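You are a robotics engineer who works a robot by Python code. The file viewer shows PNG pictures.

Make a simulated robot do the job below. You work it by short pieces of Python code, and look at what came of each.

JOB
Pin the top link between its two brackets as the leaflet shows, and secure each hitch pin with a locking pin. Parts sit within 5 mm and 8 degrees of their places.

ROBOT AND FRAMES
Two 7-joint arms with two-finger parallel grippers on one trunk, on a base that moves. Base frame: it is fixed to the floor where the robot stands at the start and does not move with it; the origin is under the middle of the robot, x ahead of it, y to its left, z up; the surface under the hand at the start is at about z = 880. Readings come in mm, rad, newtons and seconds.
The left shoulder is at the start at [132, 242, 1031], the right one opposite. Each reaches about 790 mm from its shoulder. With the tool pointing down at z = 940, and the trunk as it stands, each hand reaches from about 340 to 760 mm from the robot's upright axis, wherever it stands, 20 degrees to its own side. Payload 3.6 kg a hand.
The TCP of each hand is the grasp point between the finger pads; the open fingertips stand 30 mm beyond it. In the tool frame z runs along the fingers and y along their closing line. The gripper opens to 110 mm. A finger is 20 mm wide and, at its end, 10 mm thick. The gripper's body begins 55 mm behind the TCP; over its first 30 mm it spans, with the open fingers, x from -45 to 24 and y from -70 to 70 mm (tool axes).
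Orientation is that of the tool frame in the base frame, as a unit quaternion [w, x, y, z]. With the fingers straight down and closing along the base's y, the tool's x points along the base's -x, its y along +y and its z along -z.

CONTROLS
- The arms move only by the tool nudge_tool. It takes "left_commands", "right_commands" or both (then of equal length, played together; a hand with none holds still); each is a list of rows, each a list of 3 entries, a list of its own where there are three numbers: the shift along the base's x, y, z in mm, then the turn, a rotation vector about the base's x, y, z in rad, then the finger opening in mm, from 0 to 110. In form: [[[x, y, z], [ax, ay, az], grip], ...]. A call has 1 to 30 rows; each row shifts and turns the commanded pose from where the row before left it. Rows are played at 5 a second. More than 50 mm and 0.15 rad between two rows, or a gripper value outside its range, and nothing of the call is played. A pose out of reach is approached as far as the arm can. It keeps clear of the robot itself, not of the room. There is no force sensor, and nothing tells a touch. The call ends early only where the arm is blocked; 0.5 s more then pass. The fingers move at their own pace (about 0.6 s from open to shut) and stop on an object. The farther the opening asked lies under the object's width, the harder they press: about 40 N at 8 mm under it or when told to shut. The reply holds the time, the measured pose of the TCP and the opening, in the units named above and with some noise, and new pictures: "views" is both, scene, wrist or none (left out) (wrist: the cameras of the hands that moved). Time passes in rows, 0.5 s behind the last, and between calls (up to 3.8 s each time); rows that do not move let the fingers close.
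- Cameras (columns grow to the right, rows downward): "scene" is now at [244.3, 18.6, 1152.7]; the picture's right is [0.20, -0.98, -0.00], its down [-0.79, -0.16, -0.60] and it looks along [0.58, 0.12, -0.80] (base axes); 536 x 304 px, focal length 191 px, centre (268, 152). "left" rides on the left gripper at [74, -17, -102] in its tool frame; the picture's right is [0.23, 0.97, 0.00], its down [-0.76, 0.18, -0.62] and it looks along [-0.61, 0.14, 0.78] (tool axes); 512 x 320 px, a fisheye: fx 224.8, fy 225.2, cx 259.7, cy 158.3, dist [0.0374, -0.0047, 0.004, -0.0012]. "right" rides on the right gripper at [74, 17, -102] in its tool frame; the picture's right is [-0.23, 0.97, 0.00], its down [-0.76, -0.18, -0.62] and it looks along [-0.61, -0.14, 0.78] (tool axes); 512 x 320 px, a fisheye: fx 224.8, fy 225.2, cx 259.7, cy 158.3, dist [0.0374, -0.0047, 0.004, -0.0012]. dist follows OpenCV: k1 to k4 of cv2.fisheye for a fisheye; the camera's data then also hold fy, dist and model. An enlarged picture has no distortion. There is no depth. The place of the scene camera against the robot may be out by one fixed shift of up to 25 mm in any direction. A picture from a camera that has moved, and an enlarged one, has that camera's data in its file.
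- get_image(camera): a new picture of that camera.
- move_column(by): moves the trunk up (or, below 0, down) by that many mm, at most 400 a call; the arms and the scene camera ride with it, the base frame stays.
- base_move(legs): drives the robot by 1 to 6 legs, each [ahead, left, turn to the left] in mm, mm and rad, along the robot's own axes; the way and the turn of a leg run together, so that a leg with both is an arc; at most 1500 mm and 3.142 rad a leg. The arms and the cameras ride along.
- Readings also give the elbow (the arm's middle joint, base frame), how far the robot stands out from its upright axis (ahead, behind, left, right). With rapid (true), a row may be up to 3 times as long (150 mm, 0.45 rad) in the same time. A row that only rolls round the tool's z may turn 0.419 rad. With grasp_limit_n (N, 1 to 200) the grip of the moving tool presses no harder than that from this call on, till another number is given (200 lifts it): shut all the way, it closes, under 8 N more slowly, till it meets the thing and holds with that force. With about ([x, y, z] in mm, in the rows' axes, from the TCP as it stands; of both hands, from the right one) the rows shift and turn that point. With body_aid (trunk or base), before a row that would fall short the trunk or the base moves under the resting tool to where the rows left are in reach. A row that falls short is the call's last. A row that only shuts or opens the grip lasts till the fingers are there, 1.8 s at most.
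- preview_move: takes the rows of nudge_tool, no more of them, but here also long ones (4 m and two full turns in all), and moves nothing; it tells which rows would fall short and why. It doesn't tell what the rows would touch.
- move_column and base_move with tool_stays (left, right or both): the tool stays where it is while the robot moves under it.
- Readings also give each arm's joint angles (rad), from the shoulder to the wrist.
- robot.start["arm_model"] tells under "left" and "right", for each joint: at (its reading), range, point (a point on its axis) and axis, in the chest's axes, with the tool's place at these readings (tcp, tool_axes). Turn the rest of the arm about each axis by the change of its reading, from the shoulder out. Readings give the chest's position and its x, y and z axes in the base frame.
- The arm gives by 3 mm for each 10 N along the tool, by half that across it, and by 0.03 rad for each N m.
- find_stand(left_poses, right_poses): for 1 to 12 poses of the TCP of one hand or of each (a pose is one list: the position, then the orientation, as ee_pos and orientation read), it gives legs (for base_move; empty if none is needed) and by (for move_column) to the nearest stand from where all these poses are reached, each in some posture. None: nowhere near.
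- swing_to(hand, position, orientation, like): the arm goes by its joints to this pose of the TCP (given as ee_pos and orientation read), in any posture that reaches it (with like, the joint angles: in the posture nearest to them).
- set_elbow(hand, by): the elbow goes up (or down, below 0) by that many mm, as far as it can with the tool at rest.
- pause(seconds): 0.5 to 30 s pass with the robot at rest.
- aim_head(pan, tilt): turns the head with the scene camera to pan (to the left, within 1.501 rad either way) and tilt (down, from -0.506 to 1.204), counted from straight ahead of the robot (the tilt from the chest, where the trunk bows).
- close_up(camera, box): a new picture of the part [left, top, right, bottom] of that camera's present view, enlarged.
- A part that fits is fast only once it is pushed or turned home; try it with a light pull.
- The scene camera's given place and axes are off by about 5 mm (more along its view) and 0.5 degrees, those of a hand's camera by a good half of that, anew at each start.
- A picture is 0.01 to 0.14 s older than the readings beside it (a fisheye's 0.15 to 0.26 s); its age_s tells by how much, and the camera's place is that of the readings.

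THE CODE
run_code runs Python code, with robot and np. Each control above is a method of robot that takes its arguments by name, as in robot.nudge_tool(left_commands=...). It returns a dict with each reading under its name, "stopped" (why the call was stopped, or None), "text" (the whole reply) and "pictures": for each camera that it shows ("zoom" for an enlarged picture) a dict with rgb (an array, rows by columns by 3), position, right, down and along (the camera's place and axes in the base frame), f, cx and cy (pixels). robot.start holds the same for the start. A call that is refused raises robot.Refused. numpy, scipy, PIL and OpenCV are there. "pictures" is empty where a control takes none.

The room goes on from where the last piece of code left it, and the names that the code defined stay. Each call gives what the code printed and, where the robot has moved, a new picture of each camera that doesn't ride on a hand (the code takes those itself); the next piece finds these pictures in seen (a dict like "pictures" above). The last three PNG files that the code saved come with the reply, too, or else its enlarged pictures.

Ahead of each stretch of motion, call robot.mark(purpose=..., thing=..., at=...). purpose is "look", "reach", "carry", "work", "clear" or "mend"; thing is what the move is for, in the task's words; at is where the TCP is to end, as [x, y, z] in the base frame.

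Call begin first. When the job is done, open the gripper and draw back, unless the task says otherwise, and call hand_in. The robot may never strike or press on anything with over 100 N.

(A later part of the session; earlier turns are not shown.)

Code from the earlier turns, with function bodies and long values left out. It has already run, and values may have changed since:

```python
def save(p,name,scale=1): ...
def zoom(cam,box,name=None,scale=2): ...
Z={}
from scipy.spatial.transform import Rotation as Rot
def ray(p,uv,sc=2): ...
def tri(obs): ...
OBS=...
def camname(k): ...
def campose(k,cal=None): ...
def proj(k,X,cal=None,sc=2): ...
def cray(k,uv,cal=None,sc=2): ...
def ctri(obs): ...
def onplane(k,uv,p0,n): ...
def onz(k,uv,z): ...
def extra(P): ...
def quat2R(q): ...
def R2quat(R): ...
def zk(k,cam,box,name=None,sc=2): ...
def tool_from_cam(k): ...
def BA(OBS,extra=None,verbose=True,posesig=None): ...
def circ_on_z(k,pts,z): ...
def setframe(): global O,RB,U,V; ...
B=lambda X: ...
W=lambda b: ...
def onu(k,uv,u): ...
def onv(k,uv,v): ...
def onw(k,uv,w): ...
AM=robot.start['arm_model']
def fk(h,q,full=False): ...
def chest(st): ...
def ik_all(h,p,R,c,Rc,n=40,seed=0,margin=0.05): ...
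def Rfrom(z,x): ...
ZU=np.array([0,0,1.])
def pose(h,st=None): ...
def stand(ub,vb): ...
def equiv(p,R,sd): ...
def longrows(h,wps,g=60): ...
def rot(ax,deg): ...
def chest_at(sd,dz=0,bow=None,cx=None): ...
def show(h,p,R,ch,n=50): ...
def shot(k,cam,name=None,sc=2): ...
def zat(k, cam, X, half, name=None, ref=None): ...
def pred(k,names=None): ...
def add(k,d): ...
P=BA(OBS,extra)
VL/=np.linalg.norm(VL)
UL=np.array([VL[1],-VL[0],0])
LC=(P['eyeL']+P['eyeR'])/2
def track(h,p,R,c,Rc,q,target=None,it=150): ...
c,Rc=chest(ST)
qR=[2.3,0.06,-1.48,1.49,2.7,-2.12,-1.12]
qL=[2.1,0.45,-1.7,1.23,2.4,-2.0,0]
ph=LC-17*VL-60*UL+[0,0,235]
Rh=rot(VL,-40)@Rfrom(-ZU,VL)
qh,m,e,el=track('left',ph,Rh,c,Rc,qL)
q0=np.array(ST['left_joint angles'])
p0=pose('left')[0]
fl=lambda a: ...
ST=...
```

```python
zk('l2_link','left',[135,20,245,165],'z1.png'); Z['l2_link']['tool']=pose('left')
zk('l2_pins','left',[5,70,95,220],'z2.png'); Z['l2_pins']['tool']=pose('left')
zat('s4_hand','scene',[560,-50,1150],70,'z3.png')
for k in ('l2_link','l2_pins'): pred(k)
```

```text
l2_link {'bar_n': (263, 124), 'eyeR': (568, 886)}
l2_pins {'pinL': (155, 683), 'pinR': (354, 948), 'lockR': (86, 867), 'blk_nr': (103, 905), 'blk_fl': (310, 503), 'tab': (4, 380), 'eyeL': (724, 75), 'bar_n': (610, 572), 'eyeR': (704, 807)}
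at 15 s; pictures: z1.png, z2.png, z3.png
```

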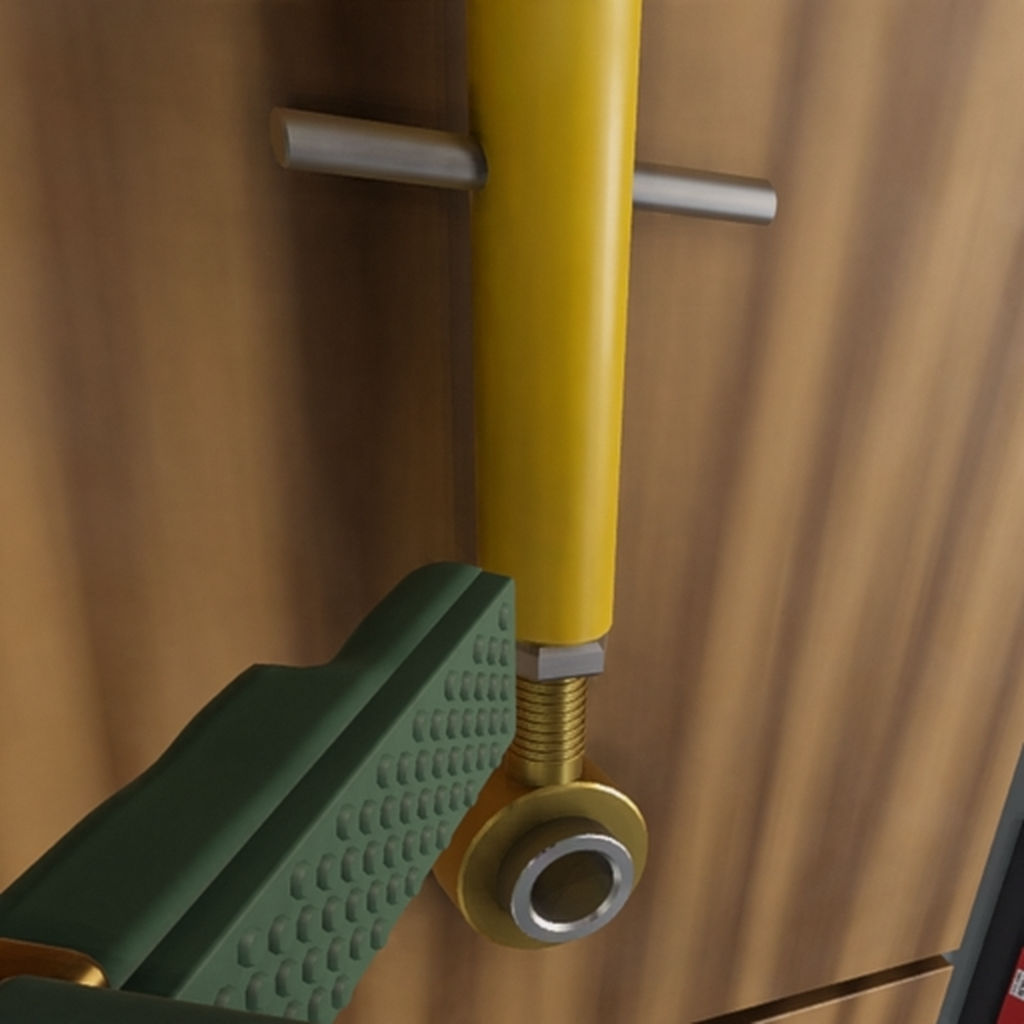

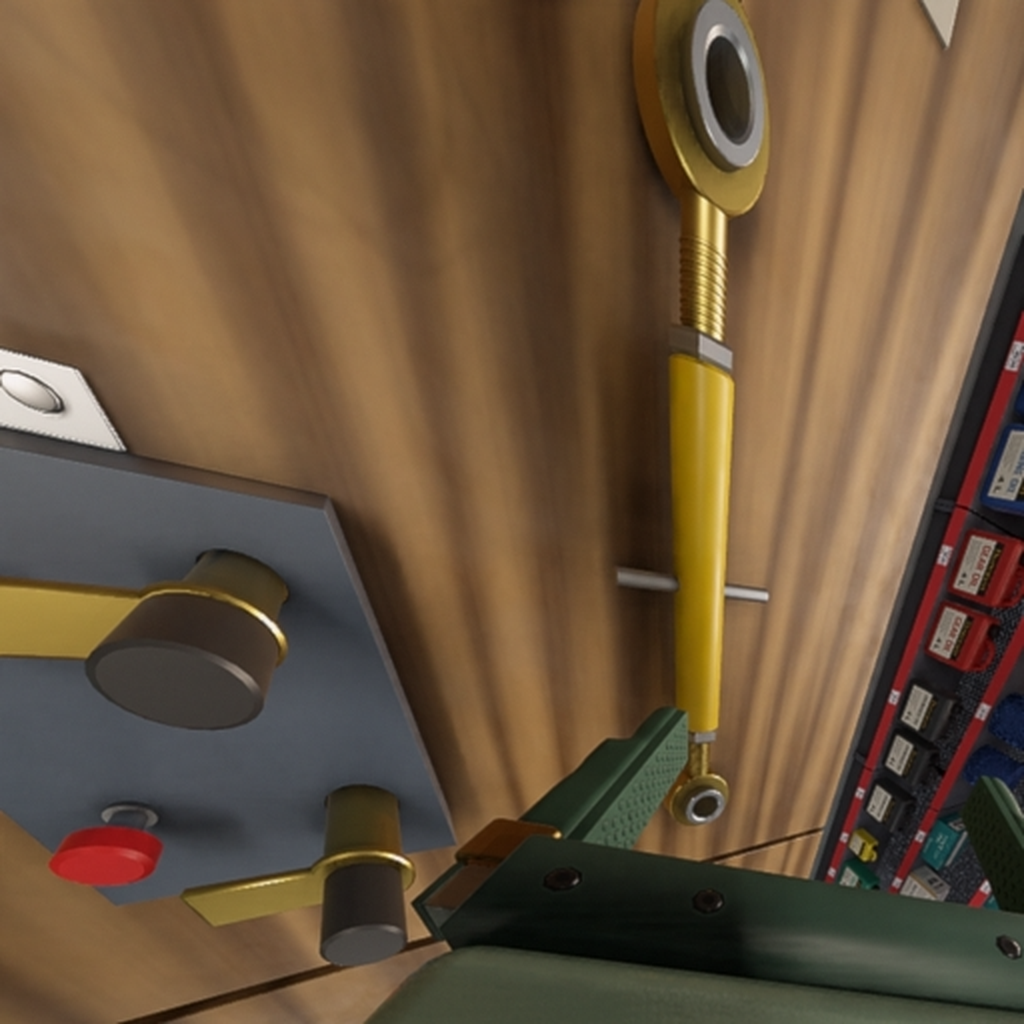

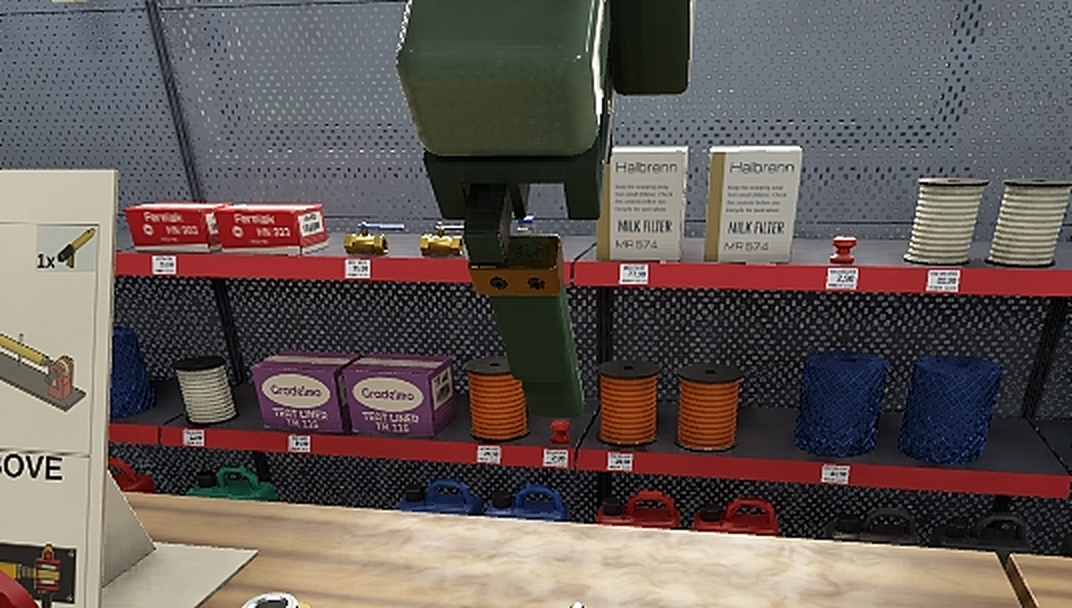

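```python
add('l2_link',{'bar_n':(280,138),'eyeR':(572,889)})
add('l2_pins',{'pinL':(173,685),'pinR':(363,944),'lockR':(103,865),'blk_nr':(118,904),'blk_fl':(325,507),'tab':(27,390),'eyeL':(727,85)})
P=BA(OBS,extra); setframe()
def setlink():
    global VL,UL,LC
    VL=P['eyeL']-P['eyeR']; print(np.linalg.norm(VL),VL); VL[2]=0; VL/=np.linalg.norm(VL); UL=np.array([VL[1],-VL[0],0]); print(np.degrees(np.arctan2(UL[1],UL[0])))
    LC=(P['eyeL']+P['eyeR'])/2; LC[2]=P['bar_n'][2]; print(LC,(P['bar_n']-LC)@VL,(P['bar_n']-LC)@UL)
setlink()
shot('r2','right','r.png')
```

```text
L [ 0.39  4.92 -2.6 ] [ 0.06 -0.22 -0.19]
R [-1.62  0.92  0.17] [-0.08 -0.17  0.33]
S [-5.91 -2.77 13.06] [ 0.3  -0.42  0.16]
T [-2.72  6.28 -2.07] F [-0.03  1.05 -2.07] [0.36, 0.35, 0.19, 0.12, 0.16, 0.12, 0.27, 0.32]
boltA [421.77 132.59 899.6 ] [0.12, 0.26, 0.1]
boltB [515.68 148.69 899.57] [0.08, 0.4, 0.39, 0.08]
boltC [341.3  597.49 899.7 ] [0.35, 0.49]
red_nr [431.85 163.11 897.39] [0.06, 0.22, 0.21, 0.06]
red_nl [421.56 221.29 897.38] [0.31, 0.25, 0.07]
red_hole_n [426.46 192.44 984.69] [0.26, 0.16, 0.17, 0.3]
red_hole_f [482.42 202.05 984.67] [0.37, 0.11, 0.28, 0.31]
green_hole_n [365.31 544.08 984.7 ] [0.07, 0.11]
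green_hole_f [420.99 553.35 984.72] [0.31, 0.33]
green_nr [370.97 515.21 897.37] [0.1, 0.13]
pinL [ 464.84  -73.27 1033.74] [0.77, 0.59, 0.27, 0.35, 0.16]
pinR [ 483.76 -180.76 1033.93] [0.64, 0.29, 0.07, 0.22, 0.69]
lockL [403.17 -94.23 964.55] [0.52, 0.56, 0.34, 0.13]
lockR [ 418.67 -182.18  964.6 ] [0.92, 0.26, 0.38, 0.48, 0.52]
blk_nl [372.57 -59.44 925.06] [0.32, 0.51, 0.14]
blk_nr [ 403.03 -235.39  925.11] [0.45, 0.56, 0.36, 0.13, 0.35]
blk_fl [489.7  -39.39 924.95] [0.66, 0.35, 0.36, 0.47, 0.75]
blk_nl0 [372.35 -60.01 887.79] [0.25, 0.18, 0.13]
tab [428.8  -37.58 892.05] [0.26, 0.32, 0.39, 0.17, 0.36]
eyeL [615.71 157.94 928.94] [0.72, 0.39, 0.24, 0.79]
bar_n [601.58 -27.95 907.24] [0.32, 0.3, 0.35, 0.44, 0.81]
eyeR [ 692.13 -191.09  929.27] [1.04, 0.49, 0.35]
O [426.46 192.44 984.69] angle 9.89223538811211
357.2967382519192 [-76.42 349.03  -0.33]
12.350015683886474
[653.92 -16.57 907.24] 0.08248601810772392 -53.56253621274931
at 15 s; pictures: r.png
```

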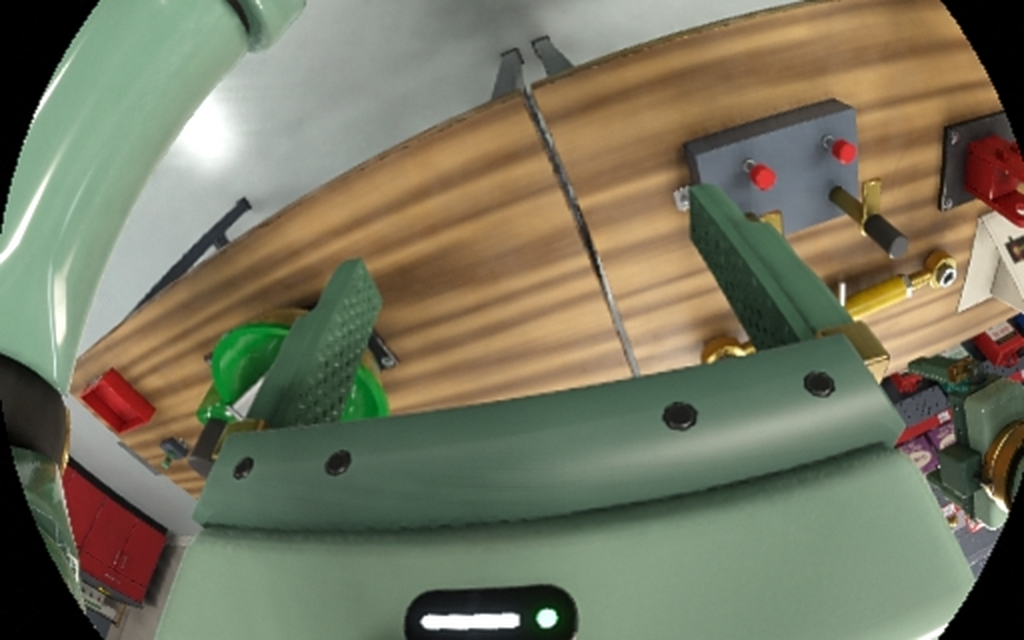

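```python
p_,R_=Z['l2']['tool']
for xx in (20,26,32):
    print(xx,[(R_.T@(onplane('l2',uv,p_+R_@[xx,0,0],R_[:,0])-p_)).round() for uv in ((170,422),(835,499),(85,570),(888,600),(220,318),(805,408),(160,410))])
CMD={'left':(ph.copy(),Rh.copy()),'right':pose('right')}
GR={'left':110,'right':110}
def path_rows(h,wps,step=35,astep=0.12,ease=True):
    # wps: list of (p,R,grip[,step]); straight segments, eased at the start and the end
    p,R=CMD[h]; g=GR[h]; rows=[]
    for i,w in enumerate(wps):
        p2,R2,g2=np.array(w[0],float),w[1],w[2]; st=w[3] if len(w)>3 else step
        rv=Rot.from_matrix(R2@R.T).as_rotvec(); d=p2-p
        n=max(1,int(np.ceil(max(np.linalg.norm(d)/st,np.linalg.norm(rv)/astep)-1e-6)))
        for j in range(n): rows.append([fl(d/n),fl(rv/n),float(g+(g2-g)*(j+1)/n)])
        p,R,g=p2,R2,g2
    return rows,(p,R),g
def go(h,wps,preview=False,step=35,astep=0.12,hold=0,**kw):
    global ST
    rows,end,g=path_rows(h,wps,step,astep); rows+=[[[0,0,0],[0,0,0],g]]*hold
    if preview:
        print(len(rows),robot.preview_move(**{h+'_commands':rows})['text']); return
    for i in range(0,len(rows),30):
        ST=robot.nudge_tool(**{h+'_commands':rows[i:i+30]},**kw)
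        if ST['stopped'] or 'short' in ST['text']: print('STOPPED',ST['stopped'],ST['text']); CMD[h]=pose(h); GR[h]=g; return False
    CMD[h]=end; GR[h]=g; rep(h); return True
def rep(h):
    p,R=pose(h); print(h,'t',ST['time_s'],'p',p,'B',B(p),'err',p-CMD[h][0],'rot',np.degrees(Rot.from_matrix(R@CMD[h][1].T).as_rotvec()),'grip',ST[h+'_grip_width'],'\n   q',ST[h+'_joint angles'],'elbow',B(ST[h+'_elbow']).round())
Rg=Rfrom(-ZU,VL); pg=LC-18*VL+[0,0,14]
go('left',[(LC-18*VL-15*UL+[0,0,130],rot(VL,-12)@Rg,70),(pg+[0,0,55],Rg,60),(pg,Rg,60)],preview=True)
```

```text
20 [array([ 20., -52., -78.]), array([ 20.,  58., -77.]), array([  20.,  -53., -102.]), array([ 20.,  62., -98.]), array([ 20., -55., -56.]), array([ 20.,  62., -54.]), array([ 20., -55., -77.])]
26 [array([ 26., -48., -82.]), array([ 26.,  50., -80.]), array([  26.,  -49., -103.]), array([ 26.,  53., -99.]), array([ 26., -50., -62.]), array([ 26.,  53., -60.]), array([ 26., -50., -81.])]
32 [array([ 32., -43., -85.]), array([ 32.,  42., -84.]), array([  32.,  -44., -103.]), array([  32.,   45., -100.]), array([ 32., -46., -68.]), array([ 32.,  45., -66.]), array([ 32., -45., -84.])]
9 every row is in reach
at 15 s; pictures: scene
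```

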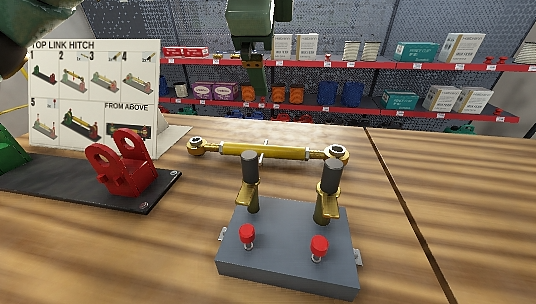

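```python
go('left',[(LC-18*VL-15*UL+[0,0,140],rot(VL,-12)@Rg,80),(pg+[0,0,60],Rg,60)],step=30)
shot('l3','left','l.png')
zat('l3_bar','left',LC-10*VL,70,'z1.png')
zat('s5_hand','scene',LC+[0,0,40],45,'z2.png')
pred('l3_bar')
```

```text
left t 17.0 p [657.4 -34.9 980. ] B [ 188.45 -263.64   -4.69] err [-0.37 -0.74 -1.24] rot [-0.2   0.3  -0.01] grip 59.9 
   q [2.14, 0.452, -1.538, 1.138, 2.532, -2.253, 0.162] elbow [-15. -64. 119.]
l3_bar {'bar_n': (102, 401)}
at 17 s; pictures: scene, l.png, z1.png, z2.png
```

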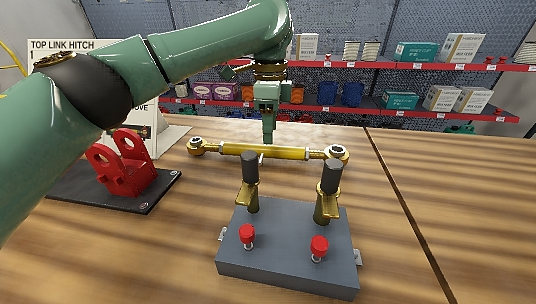

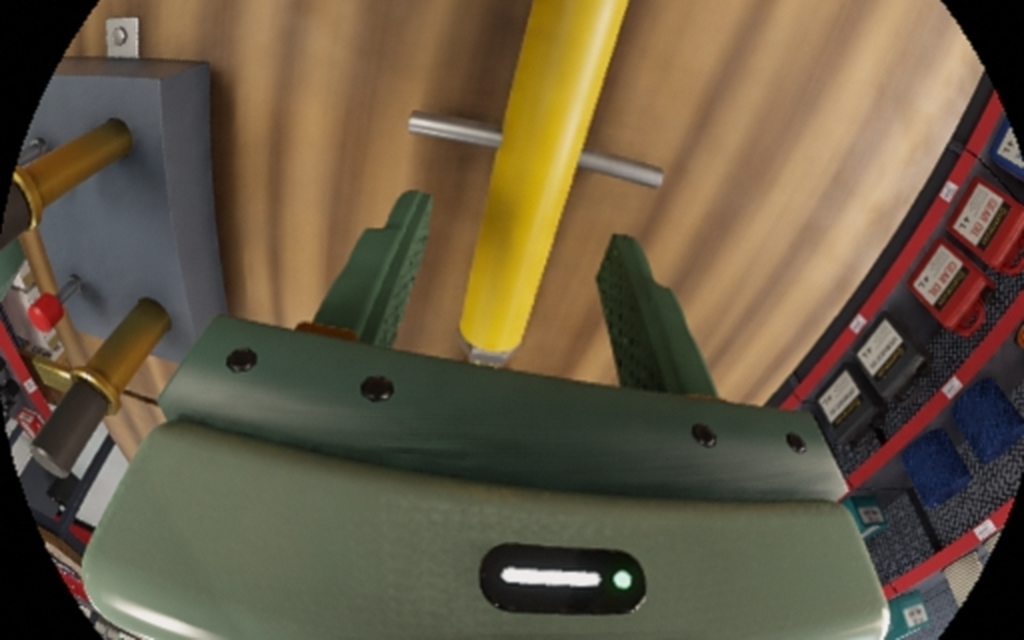

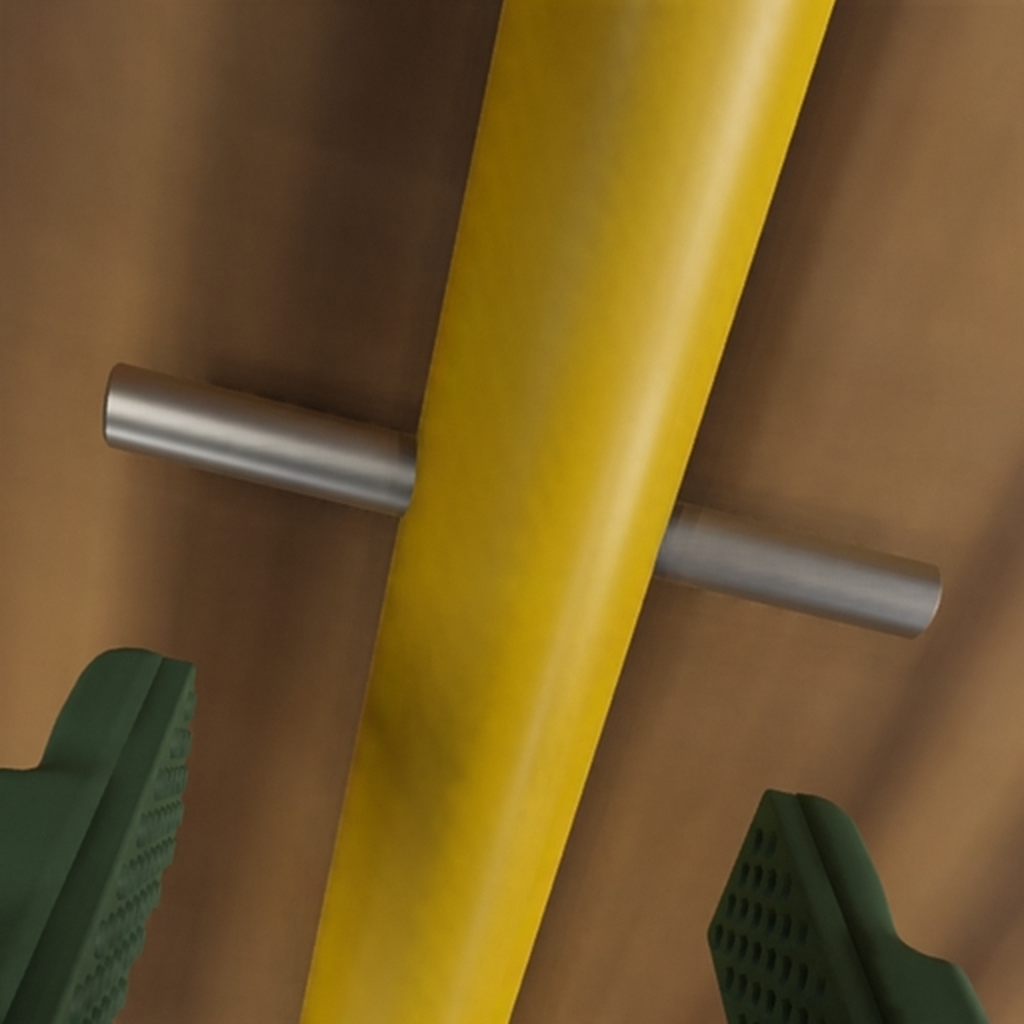

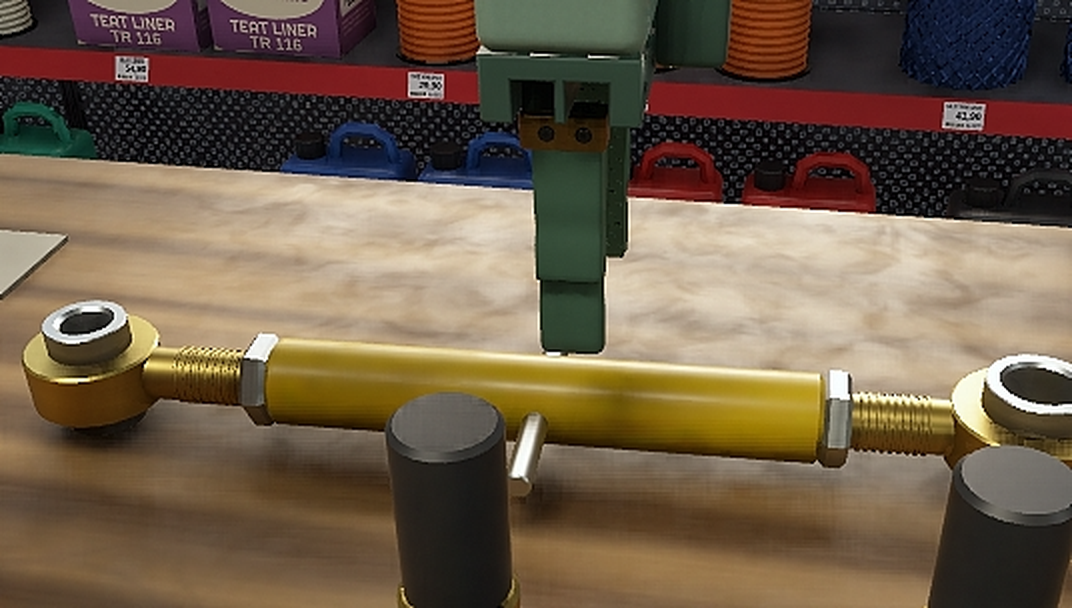

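```python
def edge_plane(k,a,b):
    o,d1=cray(k,a); _,d2=cray(k,b); n=np.cross(d1,d2); return o,n/np.linalg.norm(n),d1,d2
def cyl(k,e1,e2,r):
    o,n1,a1,b1=edge_plane(k,*e1); _,n2,a2,b2=edge_plane(k,*e2)
    if n1@a2<0:n1=-n1
    if n2@a1<0:n2=-n2
    d=np.cross(n1,n2); d/=np.linalg.norm(d)
    X=o+np.linalg.solve(np.stack([n1,n2,d]),[r,r,0]); return X,d
p_,R_=pose('left')
for r_ in (15.5,16,16.5):
    X,d=cyl('l3_bar',((503,0),(301,1023)),((834,0),(509,1023)),r_)
    X=X+d*((LC-X)@VL)/(d@VL); print(r_,X,d,np.degrees(np.arctan2(-d[0],d[1])),'tool',R_.T@(X-p_),R_.T@d)
b1=onz('l3_bar',(111,404),LC[2]);b2=onz('l3_bar',(931,602),LC[2]); print(b1,b2,(b1+b2)/2,np.linalg.norm(b1-b2),R_.T@((b1+b2)/2-p_))
print('bar dia',np.linalg.norm(onz('l3_bar',(300,406),LC[2])-onz('l3_bar',(285,488),LC[2])))
```

```text
15.5 [654.34 -16.48 920.54] [-0.21  0.98  0.01] 12.343828591367357 tool [18.78  1.3  59.41] [ 1.   -0.   -0.01]
16 [654.9  -16.36 915.09] [-0.21  0.98  0.01] 12.343828591367357 tool [18.79  1.9  64.86] [ 1.   -0.   -0.01]
16.5 [655.45 -16.24 909.65] [-0.21  0.98  0.01] 12.343828591367357 tool [18.8  2.5 70.3] [ 1.   -0.   -0.01]
[602.72 -27.75 907.24] [708.88  -4.19 907.24] [655.8  -15.97 907.24] 108.74796142135055 [18.99  2.92 72.71]
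bar dia 10.120283006185018
at 17 s; pictures: none, as the robot has not moved
```

```python
LC=np.array([655.6,-16.1,907.2]); pg=LC-17.3*VL+[0,0,15]
robot.mark(purpose='reach',thing='top link',at=fl(pg))
go('left',[(pg+[0,0,20],Rg,56,20),(pg,Rg,56,10)])
pre=pose('left')
ST=robot.nudge_tool(left_commands=[[[0,0,0],[0,0,0],0]]); GR['left']=0; rep('left')
shot('l4','left','l.png')
zat('s6_hand','scene',LC+[0,0,20],52,'z2.png')
zat('l4_bar','left',LC,75,'z1.png')
```

```text
left t 18.2 p [660.  -33.6 921. ] B [ 191.24 -262.81  -63.69] err [ 0.7 -0.6 -1.2] rot [-0.18  0.14 -0.01] grip 56.3 
   q [2.014, 0.485, -1.51, 1.21, 2.374, -2.135, 0.115] elbow [ -8. -57.  83.]
left t 18.7 p [660.2 -33.1 921.5] B [ 191.52 -262.35  -63.19] err [ 0.9 -0.1 -0.7] rot [-0.02  0.16 -0.01] grip 32.9 
   q [2.016, 0.487, -1.51, 1.21, 2.372, -2.135, 0.115] elbow [ -7. -55.  83.]
at 19 s; pictures: scene, l.png, z2.png, z1.png
```

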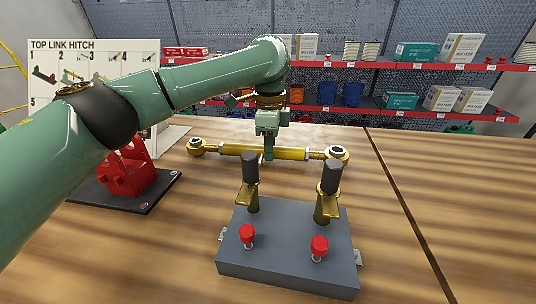

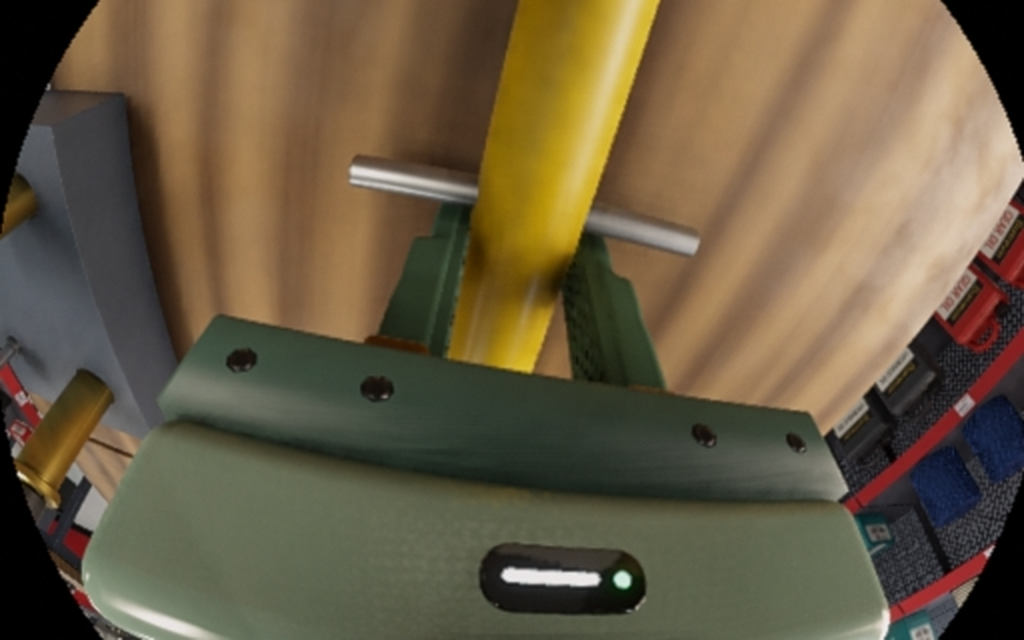

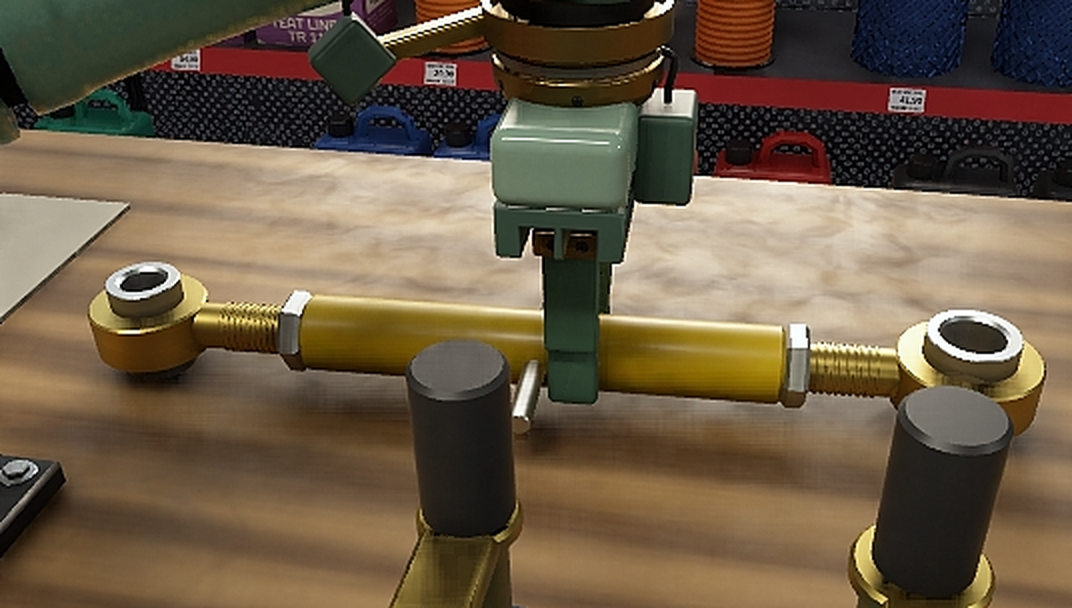

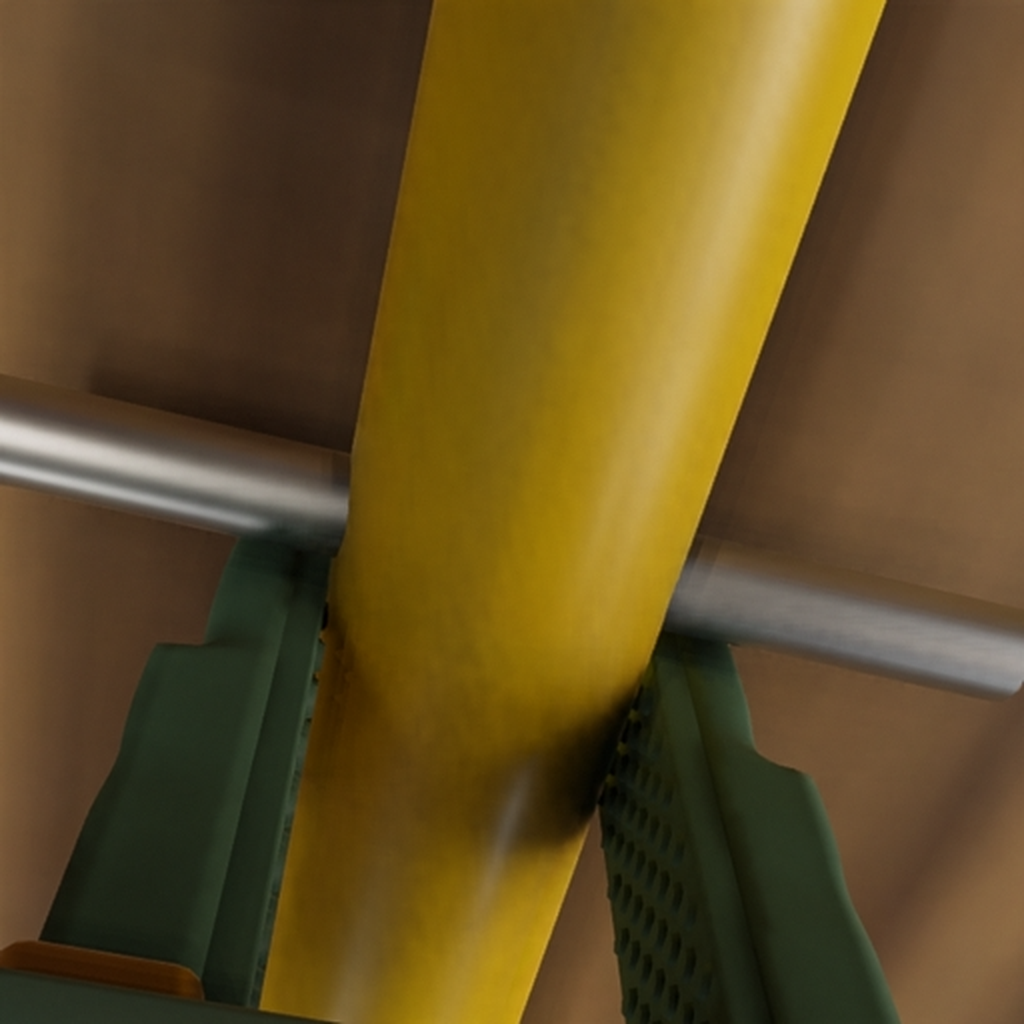

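```python
grasp_pose=pose('left')
BOX=None
robot.mark(purpose='carry',thing='top link',at=fl(W([19,162,0])))
go('left',[(pg+[0,0,15],Rg,0,7.5),(pg+[0,0,75],Rg,0,20)])
zat('s7_hand','scene',LC+[0,0,80],60,'z2.png')
p_,R_=pose('left'); zat('l5_bar','left',p_+R_@(grasp_pose[1].T@(LC-grasp_pose[0])),75,'z1.png')
for k in ('l4_bar','l5_bar'): print(Z[k]['f'],Z[k]['cx'],Z[k]['cy'])
```

```text
left t 20.2 p [658.8 -34.4 998.2] B [ 189.92 -263.39   13.51] err [-0.5 -1.4  1. ] rot [-0.09  0.07  0.15] grip 0.0 
   q [2.173, 0.431, -1.541, 1.089, 2.573, -2.293, 0.162] elbow [-13. -75. 130.]
665.5 236.4 442.0
664.5 236.4 445.5
at 20 s; pictures: scene, z2.png, z1.png
```

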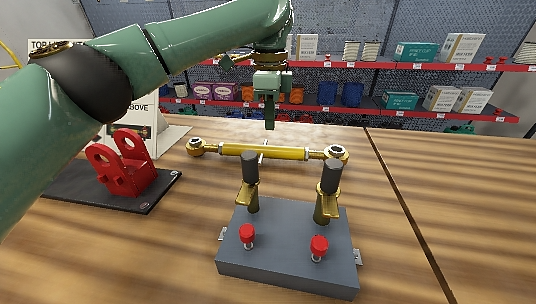

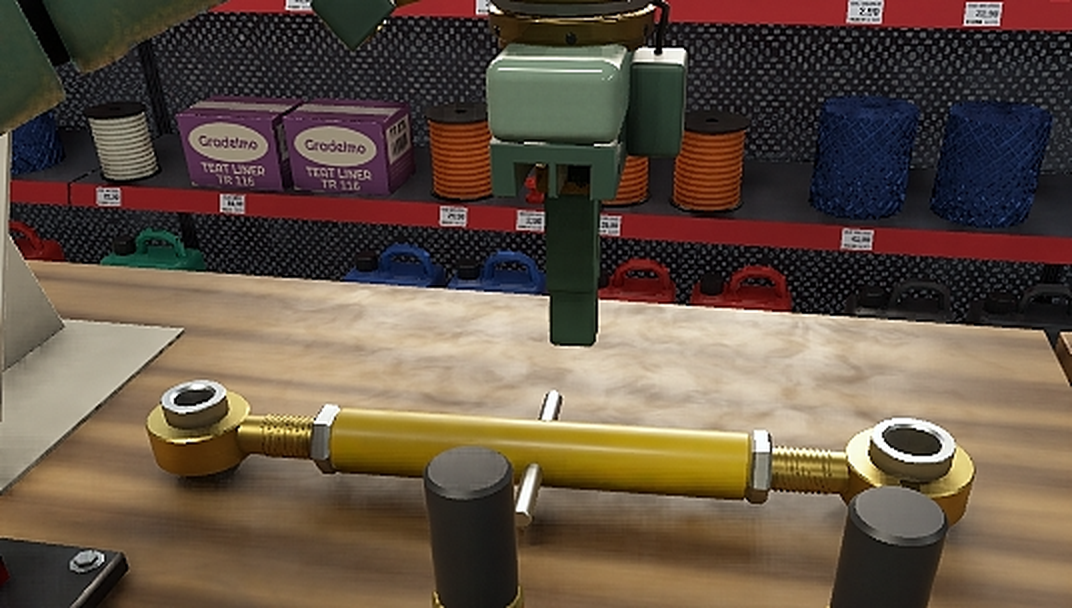

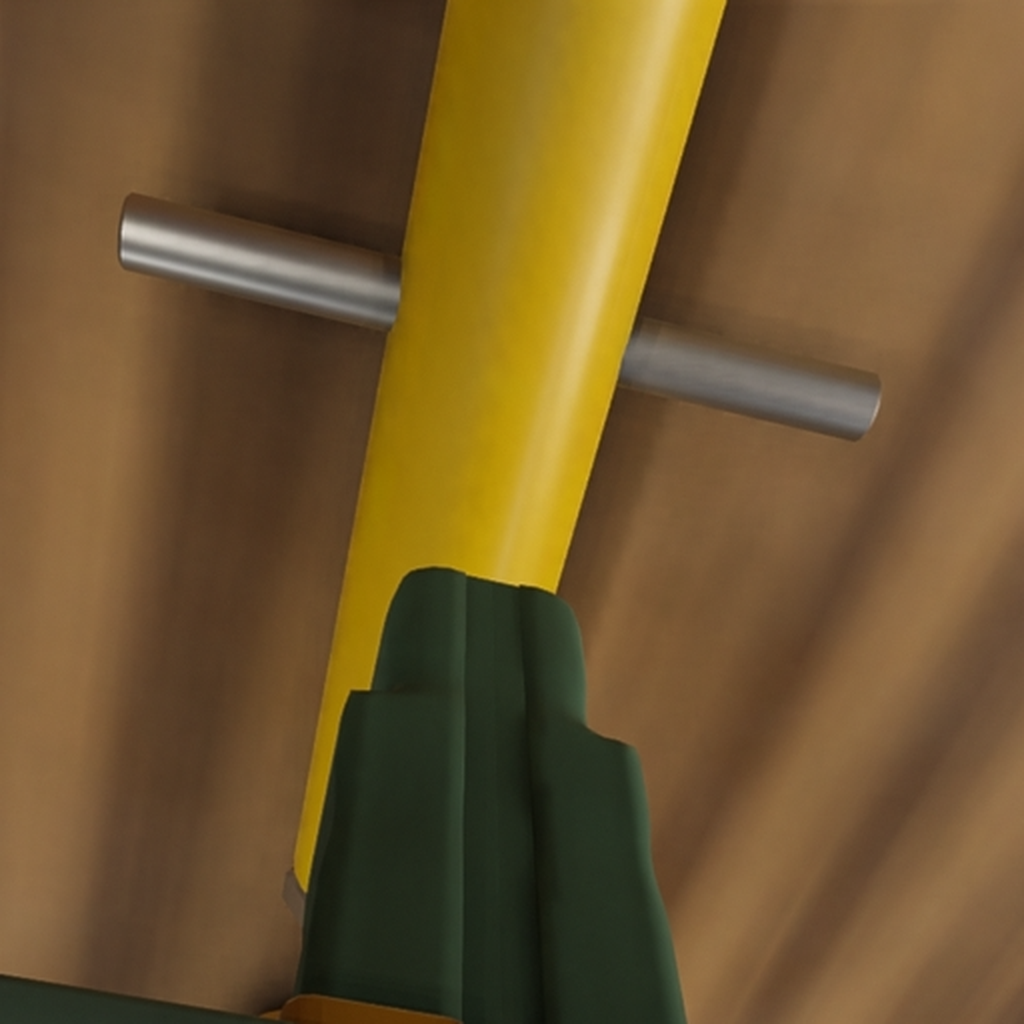

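```python
X,d=cyl('l5_bar',((446,0),(295,860)),((725,0),(559,590)),16.7); X=X+d*((LC-X)@VL)/(d@VL); print(X,np.degrees(np.arctan2(-d[0],d[1])),d)
b1=onz('l5_bar',(125,231),LC[2]);b2=onz('l5_bar',(871,406),LC[2]); print(b1,b2,(b1+b2)/2)
for k,e in (('s6_hand',((143,276),(974,335))),('s7_hand',((195,393),(912,439)))):
    print(k,[onz(k,p,929) for p in e])
X,d=cyl('l4_bar',((434,0),(260,1005)),((886,0),(521,1023)),16.7); X=X+d*((LC-X)@VL)/(d@VL); p_,R_=grasp_pose; print('at grasp, tool',R_.T@(X-p_),R_.T@d)
print(ST['text'])
```

```text
[655.18 -16.19 910.95] 12.946100535305142 [-0.22  0.97 -0.02]
[601.8  -27.21 907.2 ] [708.71  -2.35 907.2 ] [655.25 -14.78 907.2 ]
s6_hand [array([615.84, 157.97, 929.  ]), array([ 690.71, -192.74,  929.  ])]
s7_hand [array([614.56, 157.29, 929.  ]), array([ 693.45, -191.22,  929.  ])]
at grasp, tool [17.59 -0.32 14.74] [ 1.   -0.01 -0.03]
time_s: 20.2
left_ee_pos: [658.8, -34.4, 998.2]
left_orientation: [0.0, 0.626, 0.78, -0.001]
left_grip_width: 0.0
left_joint angles: [2.173, 0.431, -1.541, 1.089, 2.573, -2.293, 0.162]
left_elbow: [426.3, 115.8, 1114.4]
right_ee_pos: [320.8, -382.3, 1203.8]
right_orientation: [-0.001, 0.0, 1.0, 0.001]
right_grip_width: 110.0
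right_joint angles: [2.829, 0.637, -1.349, 1.817, -1.679, 2.684, -2.754]
right_elbow: [294.3, -631.9, 1247.2]
left joints allow a turn about the tool's z of: [3.491, -3.142]
trunk travel left (down, up): [-150.0, 613.0]
robot x, y, heading: [9.6, -224.5, 0.0]
stands out: [710.0, 280.0, 412.0, 472.0]
chest position: [123.5, -226.7, 1036.7]
chest axes: [[0.9495, -0.0001, -0.3136], [0.0001, 1.0, 0.0001], [0.3136, -0.0001, 0.9495]]
head pan, tilt: [0.351, 0.599]
at 20 s; pictures: none, as the robot has not moved
```

```python
aL=np.radians(12.9); UL=np.array([np.cos(aL),np.sin(aL),0]); VL=np.array([-np.sin(aL),np.cos(aL),0]); LC=np.array([655.3,-15.5,907.2])
def stand(ub,vb,h=None):
    p=W([ub,vb,0]); return np.array([p[0],p[1],np.arctan2(U[1],U[0]) if h is None else h])
SA=stand(-450,-275,0.2); print(SA)
cA=chest_at(SA)
qRm=[2.1,0.45,-1.7,1.23,2.4,-2.0,0]
for up,tl,bk in ((0,0,0),(60,0,0),(110,20,0),(170,45,10),(230,90,20),(235,40,60)):
    for h,s in (('left',1),('right',-1)):
        R=rot(VL,-tl)@Rfrom(-ZU,s*VL)
        q,m,e,el=track(h,LC+(s*80-4)*VL-bk*UL+[0,0,up]-15*R[:,2],R,*cA,qRm); print(h,up,tl,q,round(m,2),round(e,3),B(el).round())
for ub,vb in ((-660,-40),(-700,60)):
    cB=chest_at(stand(ub,vb)); print('stand',ub,vb)
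    for h,s in (('left',1),('right',-1)):
        for up in (150,-12):
            q,m,e,el=track(h,W([18,175+80*s,up]),Rfrom(U,s*V),*cB,[1.8,0.35,-1.56,1.44,0.5,-1.3,0.4]); print(h,up,q,round(m,2),round(e,3),B(el).round())
    for nm,p,R,q0_ in (('pick',P['pinR']+[0,0,-12],Rfrom(-ZU,U),qR),('lift',P['pinR']+[0,0,40],Rfrom(-ZU,U),qR),('start',W([-150,0,0]),Rfrom(U,ZU),[1.85,0.54,-1.7,2.18,0.57,-2.02,-0.79]),('end',W([-34,0,0]),Rfrom(U,ZU),[1.85,0.54,-1.7,2.18,0.57,-2.02,-0.79])):
        for dz,cx,bow in ((0,None,None),(150,20,0.05)):
            q,m,e,el=track('right',p,R,*chest_at(stand(ub,vb),dz,bow,cx),q0_); print(nm,dz,q,round(m,2),round(e,3),B(el).round())
```

```text
[  30.39 -155.77    0.2 ]
left 0 0 [ 1.98  0.26 -1.44  1.15  2.34 -2.17  0.11] 0.52 0.0 [-19.  30.  78.]
right 0 0 [ 1.97  0.19 -1.43  1.08  2.33 -2.18  0.06] 0.53 0.0 [  -1. -536.   77.]
left 60 0 [ 2.09  0.22 -1.44  1.06  2.5  -2.3   0.15] 0.36 0.0 [-23.  18. 114.]
right 60 0 [ 2.09  0.15 -1.42  0.98  2.48 -2.31  0.1 ] 0.38 0.0 [  -6. -523.  112.]
left 110 20 [ 2.19  0.35 -1.43  1.4   2.21 -2.08  0.21] 0.66 0.0 [-39.  57. 139.]
right 110 20 [ 2.17  0.3  -1.42  1.35  2.19 -2.08  0.15] 0.67 0.0 [ -17. -569.  137.]
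left 170 45 [ 2.21  0.44 -1.35  1.75  1.85 -2.05  0.38] 0.76 0.0 [-51.  86. 146.]
right 170 45 [ 2.19  0.4  -1.33  1.71  1.82 -2.02  0.32] 0.77 0.0 [ -27. -601.  143.]
left 230 90 [ 2.14  0.52 -1.46  2.14  1.   -2.05  0.61] 0.37 0.0 [-53. 107. 121.]
right 230 90 [ 2.11  0.49 -1.43  2.11  0.94 -1.99  0.55] 0.4 0.0 [ -28. -627.  114.]
left 235 40 [ 2.41  0.42 -1.33  1.69  2.2  -2.21  0.46] 0.56 0.0 [-75.  79. 200.]
right 235 40 [ 2.39  0.39 -1.31  1.66  2.17 -2.18  0.41] 0.58 0.0 [ -50. -597.  197.]
stand -660 -40
left 150 [ 1.91  1.07 -1.26  1.99  0.68 -1.16 -0.05] 0.52 0.0 [-354.  462.   60.]
left -12 [ 1.65  1.11 -1.48  2.04  0.1  -1.09  0.37] 0.48 0.0 [-367.  468.   10.]
right 150 [ 2.13 -0.22 -1.52  1.2   0.76 -1.72  0.44] 0.18 0.0 [-240. -185.  119.]
right -12 [ 1.72 -0.21 -1.56  1.24  0.37 -1.75  0.55] 0.19 0.0 [-234. -187.   -3.]
pick 0 [ 2.23  0.63 -1.59  0.96  2.6  -2.4  -1.89] 0.26 0.0 [-275. -442.  136.]
pick 150 [ 1.45  0.26 -0.34  0.48  1.16 -2.27 -2.4 ] 0.44 0.09 [-312. -334.  219.]
lift 0 [ 2.34  0.53 -1.65  0.77  2.76 -2.55 -1.87] 0.1 0.0 [-272. -415.  168.]
lift 150 [ 1.58  0.25 -0.34  0.4   1.17 -2.34 -2.38] 0.37 0.136 [-316. -333.  257.]
start 0 [ 1.17 -0.04 -1.26  2.13  0.13 -2.31 -1.35] 0.36 0.0 [-289. -242. -151.]
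start 150 [ 1.    0.11 -1.58  1.67 -0.01 -1.9  -0.95] 0.51 0.0 [-365. -288.   20.]
end 0 [ 1.67  0.12 -1.51  1.81  0.49 -2.06 -0.96] 0.52 0.0 [-222. -289.  -19.]
end 150 [ 1.17  0.01 -1.61  1.21 -0.04 -1.48 -0.94] 0.42 0.0 [-339. -257.   66.]
stand -700 60
left 150 [ 1.83  0.71 -1.16  1.83  0.61 -1.37 -0.02] 0.68 0.0 [-314.  484.   44.]
left -12 [ 1.59  0.76 -1.38  1.87  0.17 -1.28  0.3 ] 0.64 0.0 [-332.  496.  -20.]
right 150 [ 2.06  0.08 -1.46  1.41  0.67 -1.62  0.34] 0.48 0.0 [-260. -177.  104.]
right -12 [ 1.7   0.09 -1.52  1.45  0.3  -1.63  0.48] 0.49 0.0 [-260. -181.   -9.]
pick 0 [ 2.01  0.43 -0.28  0.44  1.33 -2.68 -2.32] 0.18 0.147 [-292. -287.  149.]
pick 150 [ 1.74  0.35 -0.61 -0.03  0.95 -1.83 -2.9 ] -0.06 0.419 [-370. -296.  223.]
lift 0 [ 2.21  0.38 -0.39  0.2   1.26 -2.56 -2.44] 0.16 0.175 [-310. -265.  204.]
lift 150 [ 1.58  0.45 -0.43  0.48  1.1  -2.25 -2.58] 0.42 0.395 [-370. -287.  255.]
start 0 [ 1.58  0.42 -1.48  2.31  0.61 -2.37 -0.86] 0.2 0.0 [-285. -281.  -41.]
start 150 [ 0.96  0.4  -1.45  1.79 -0.14 -1.63 -1.07] 0.72 0.0 [-423. -276.   21.]
end 0 [ 1.67  0.42 -1.48  1.92  0.37 -1.78 -1.09] 0.59 0.0 [-279. -284.  -15.]
end 150 [ 1.13  0.25 -1.48  1.29 -0.19 -1.25 -1.04] 0.66 0.0 [-386. -232.   60.]
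at 20 s; pictures: none, as the robot has not moved
```

```python
def drive(sd,**kw):
    global ST
    b=np.array(ST['robot x, y, heading']); th=sd[2]-b[2]
    d=Rot.from_euler('z',-(b[2]+th/2)).apply([sd[0]-b[0],sd[1]-b[1],0])/np.sinc(th/2/np.pi)
    ST=robot.base_move(legs=[[float(d[0]),float(d[1]),float(th)]],**kw)
    print('base',ST['robot x, y, heading'],'want',sd,ST['stopped'],'B',B([*ST['robot x, y, heading'][:2],0]).round())
    for h in ('left','right'):
        CMD[h]=pose(h); rep(h)
RgL=Rfrom(-ZU,VL); RgR=Rfrom(-ZU,-VL)
gL=LC+76*VL+[0,0,14.5]; gR=LC-84*VL+[0,0,14.5]
robot.mark(purpose='mend',thing='top link',at=fl(gL))
go('left',[(gL+[0,0,75],RgL,58)],step=25)
drive(SA,tool_stays='left')
shot('l6','left','l.png')
```

```text
left t 21.5 p [638.7  58.7 997.3] B [ 186.11 -168.22   12.61] err [0.37 0.12 0.6 ] rot [-0.16 -0.02 -0.15] grip 57.5 
   q [2.178, 0.681, -1.536, 1.244, 2.585, -2.334, 0.103] elbow [-34.   2. 119.]
base [28.7, -155.5, 0.201] want [  30.39 -155.77    0.2 ] None B [-452. -274. -985.]
left t 23.7 p [638.6  59.2 996.8] B [ 186.1  -167.71   12.11] err [0. 0. 0.] rot [0. 0. 0.] grip 57.5 
   q [2.164, 0.216, -1.518, 1.026, 2.571, -2.267, 0.113] elbow [-30.  17. 132.]
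right t 23.7 p [ 367.1 -247.5 1202.7] B [-134.06 -423.21  218.01] err [0. 0. 0.] rot [0. 0. 0.] grip 110.0 
   q [2.829, 0.637, -1.349, 1.815, -1.679, 2.684, -2.756] elbow [-151. -676.  264.]
at 24 s; pictures: scene, l.png
```

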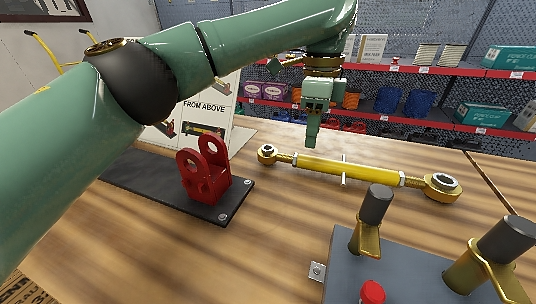

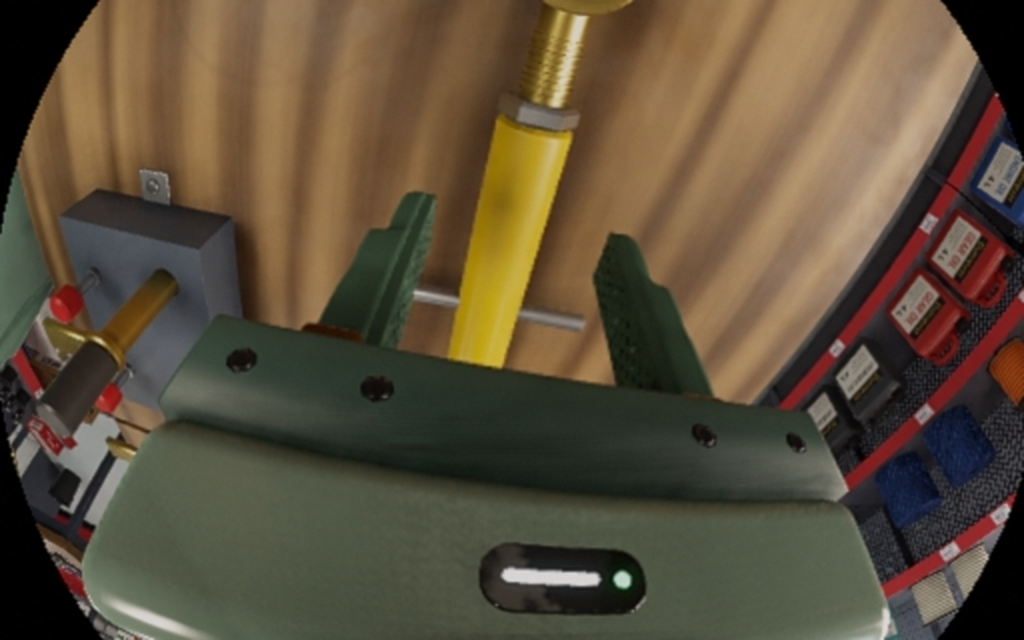

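```python
phR=LC-105*VL-60*UL+[0,0,235]; RhR=rot(VL,-40)@RgR
qh,m,e,el=track('right',phR,RhR,*chest(ST),qRm); print(qh,m)
robot.mark(purpose='reach',thing='top link',at=fl(gR))
try:
    ST=robot.swing_to(hand='right',position=fl(phR),orientation=R2quat(RhR),like=fl(qh)); CMD['right']=(phR,RhR); rep('right'); print(ST['stopped'])
    shot('r3','right','r.png')
    zat('r3_pins','right',[450,-140,980],60,'z1.png'); pred('r3_pins')
    zat('r3_link','right',LC-50*VL,80,'z2.png'); pred('r3_link')
except robot.Refused as ex: print('refused',ex)
```

```text
[ 2.35  0.44 -1.31  1.68  2.13 -2.16  0.36] 0.6138975887254889
right t 30.3 p [ 620.1 -131.5 1142.5] B [ 135.11 -352.4   157.81] err [-0.16 -0.26  0.3 ] rot [ 0.17 -0.1  -0.05] grip 110.0 
   q [2.386, 0.449, -1.346, 1.689, 2.131, -2.115, 0.344] elbow [ -53. -618.  191.]
None
r3_pins {'lockL': (970, 972), 'blk_nl': (939, 1003), 'blk_fl': (526, 922), 'blk_nl0': (910, 945), 'tab': (677, 935), 'eyeL': (231, 1020), 'bar_n': (317, 857), 'eyeR': (226, 546)}
r3_link {'blk_fl': (1020, 945), 'bar_n': (554, 799), 'eyeR': (350, 105)}
at 30 s; pictures: scene, r.png, z1.png, z2.png
```

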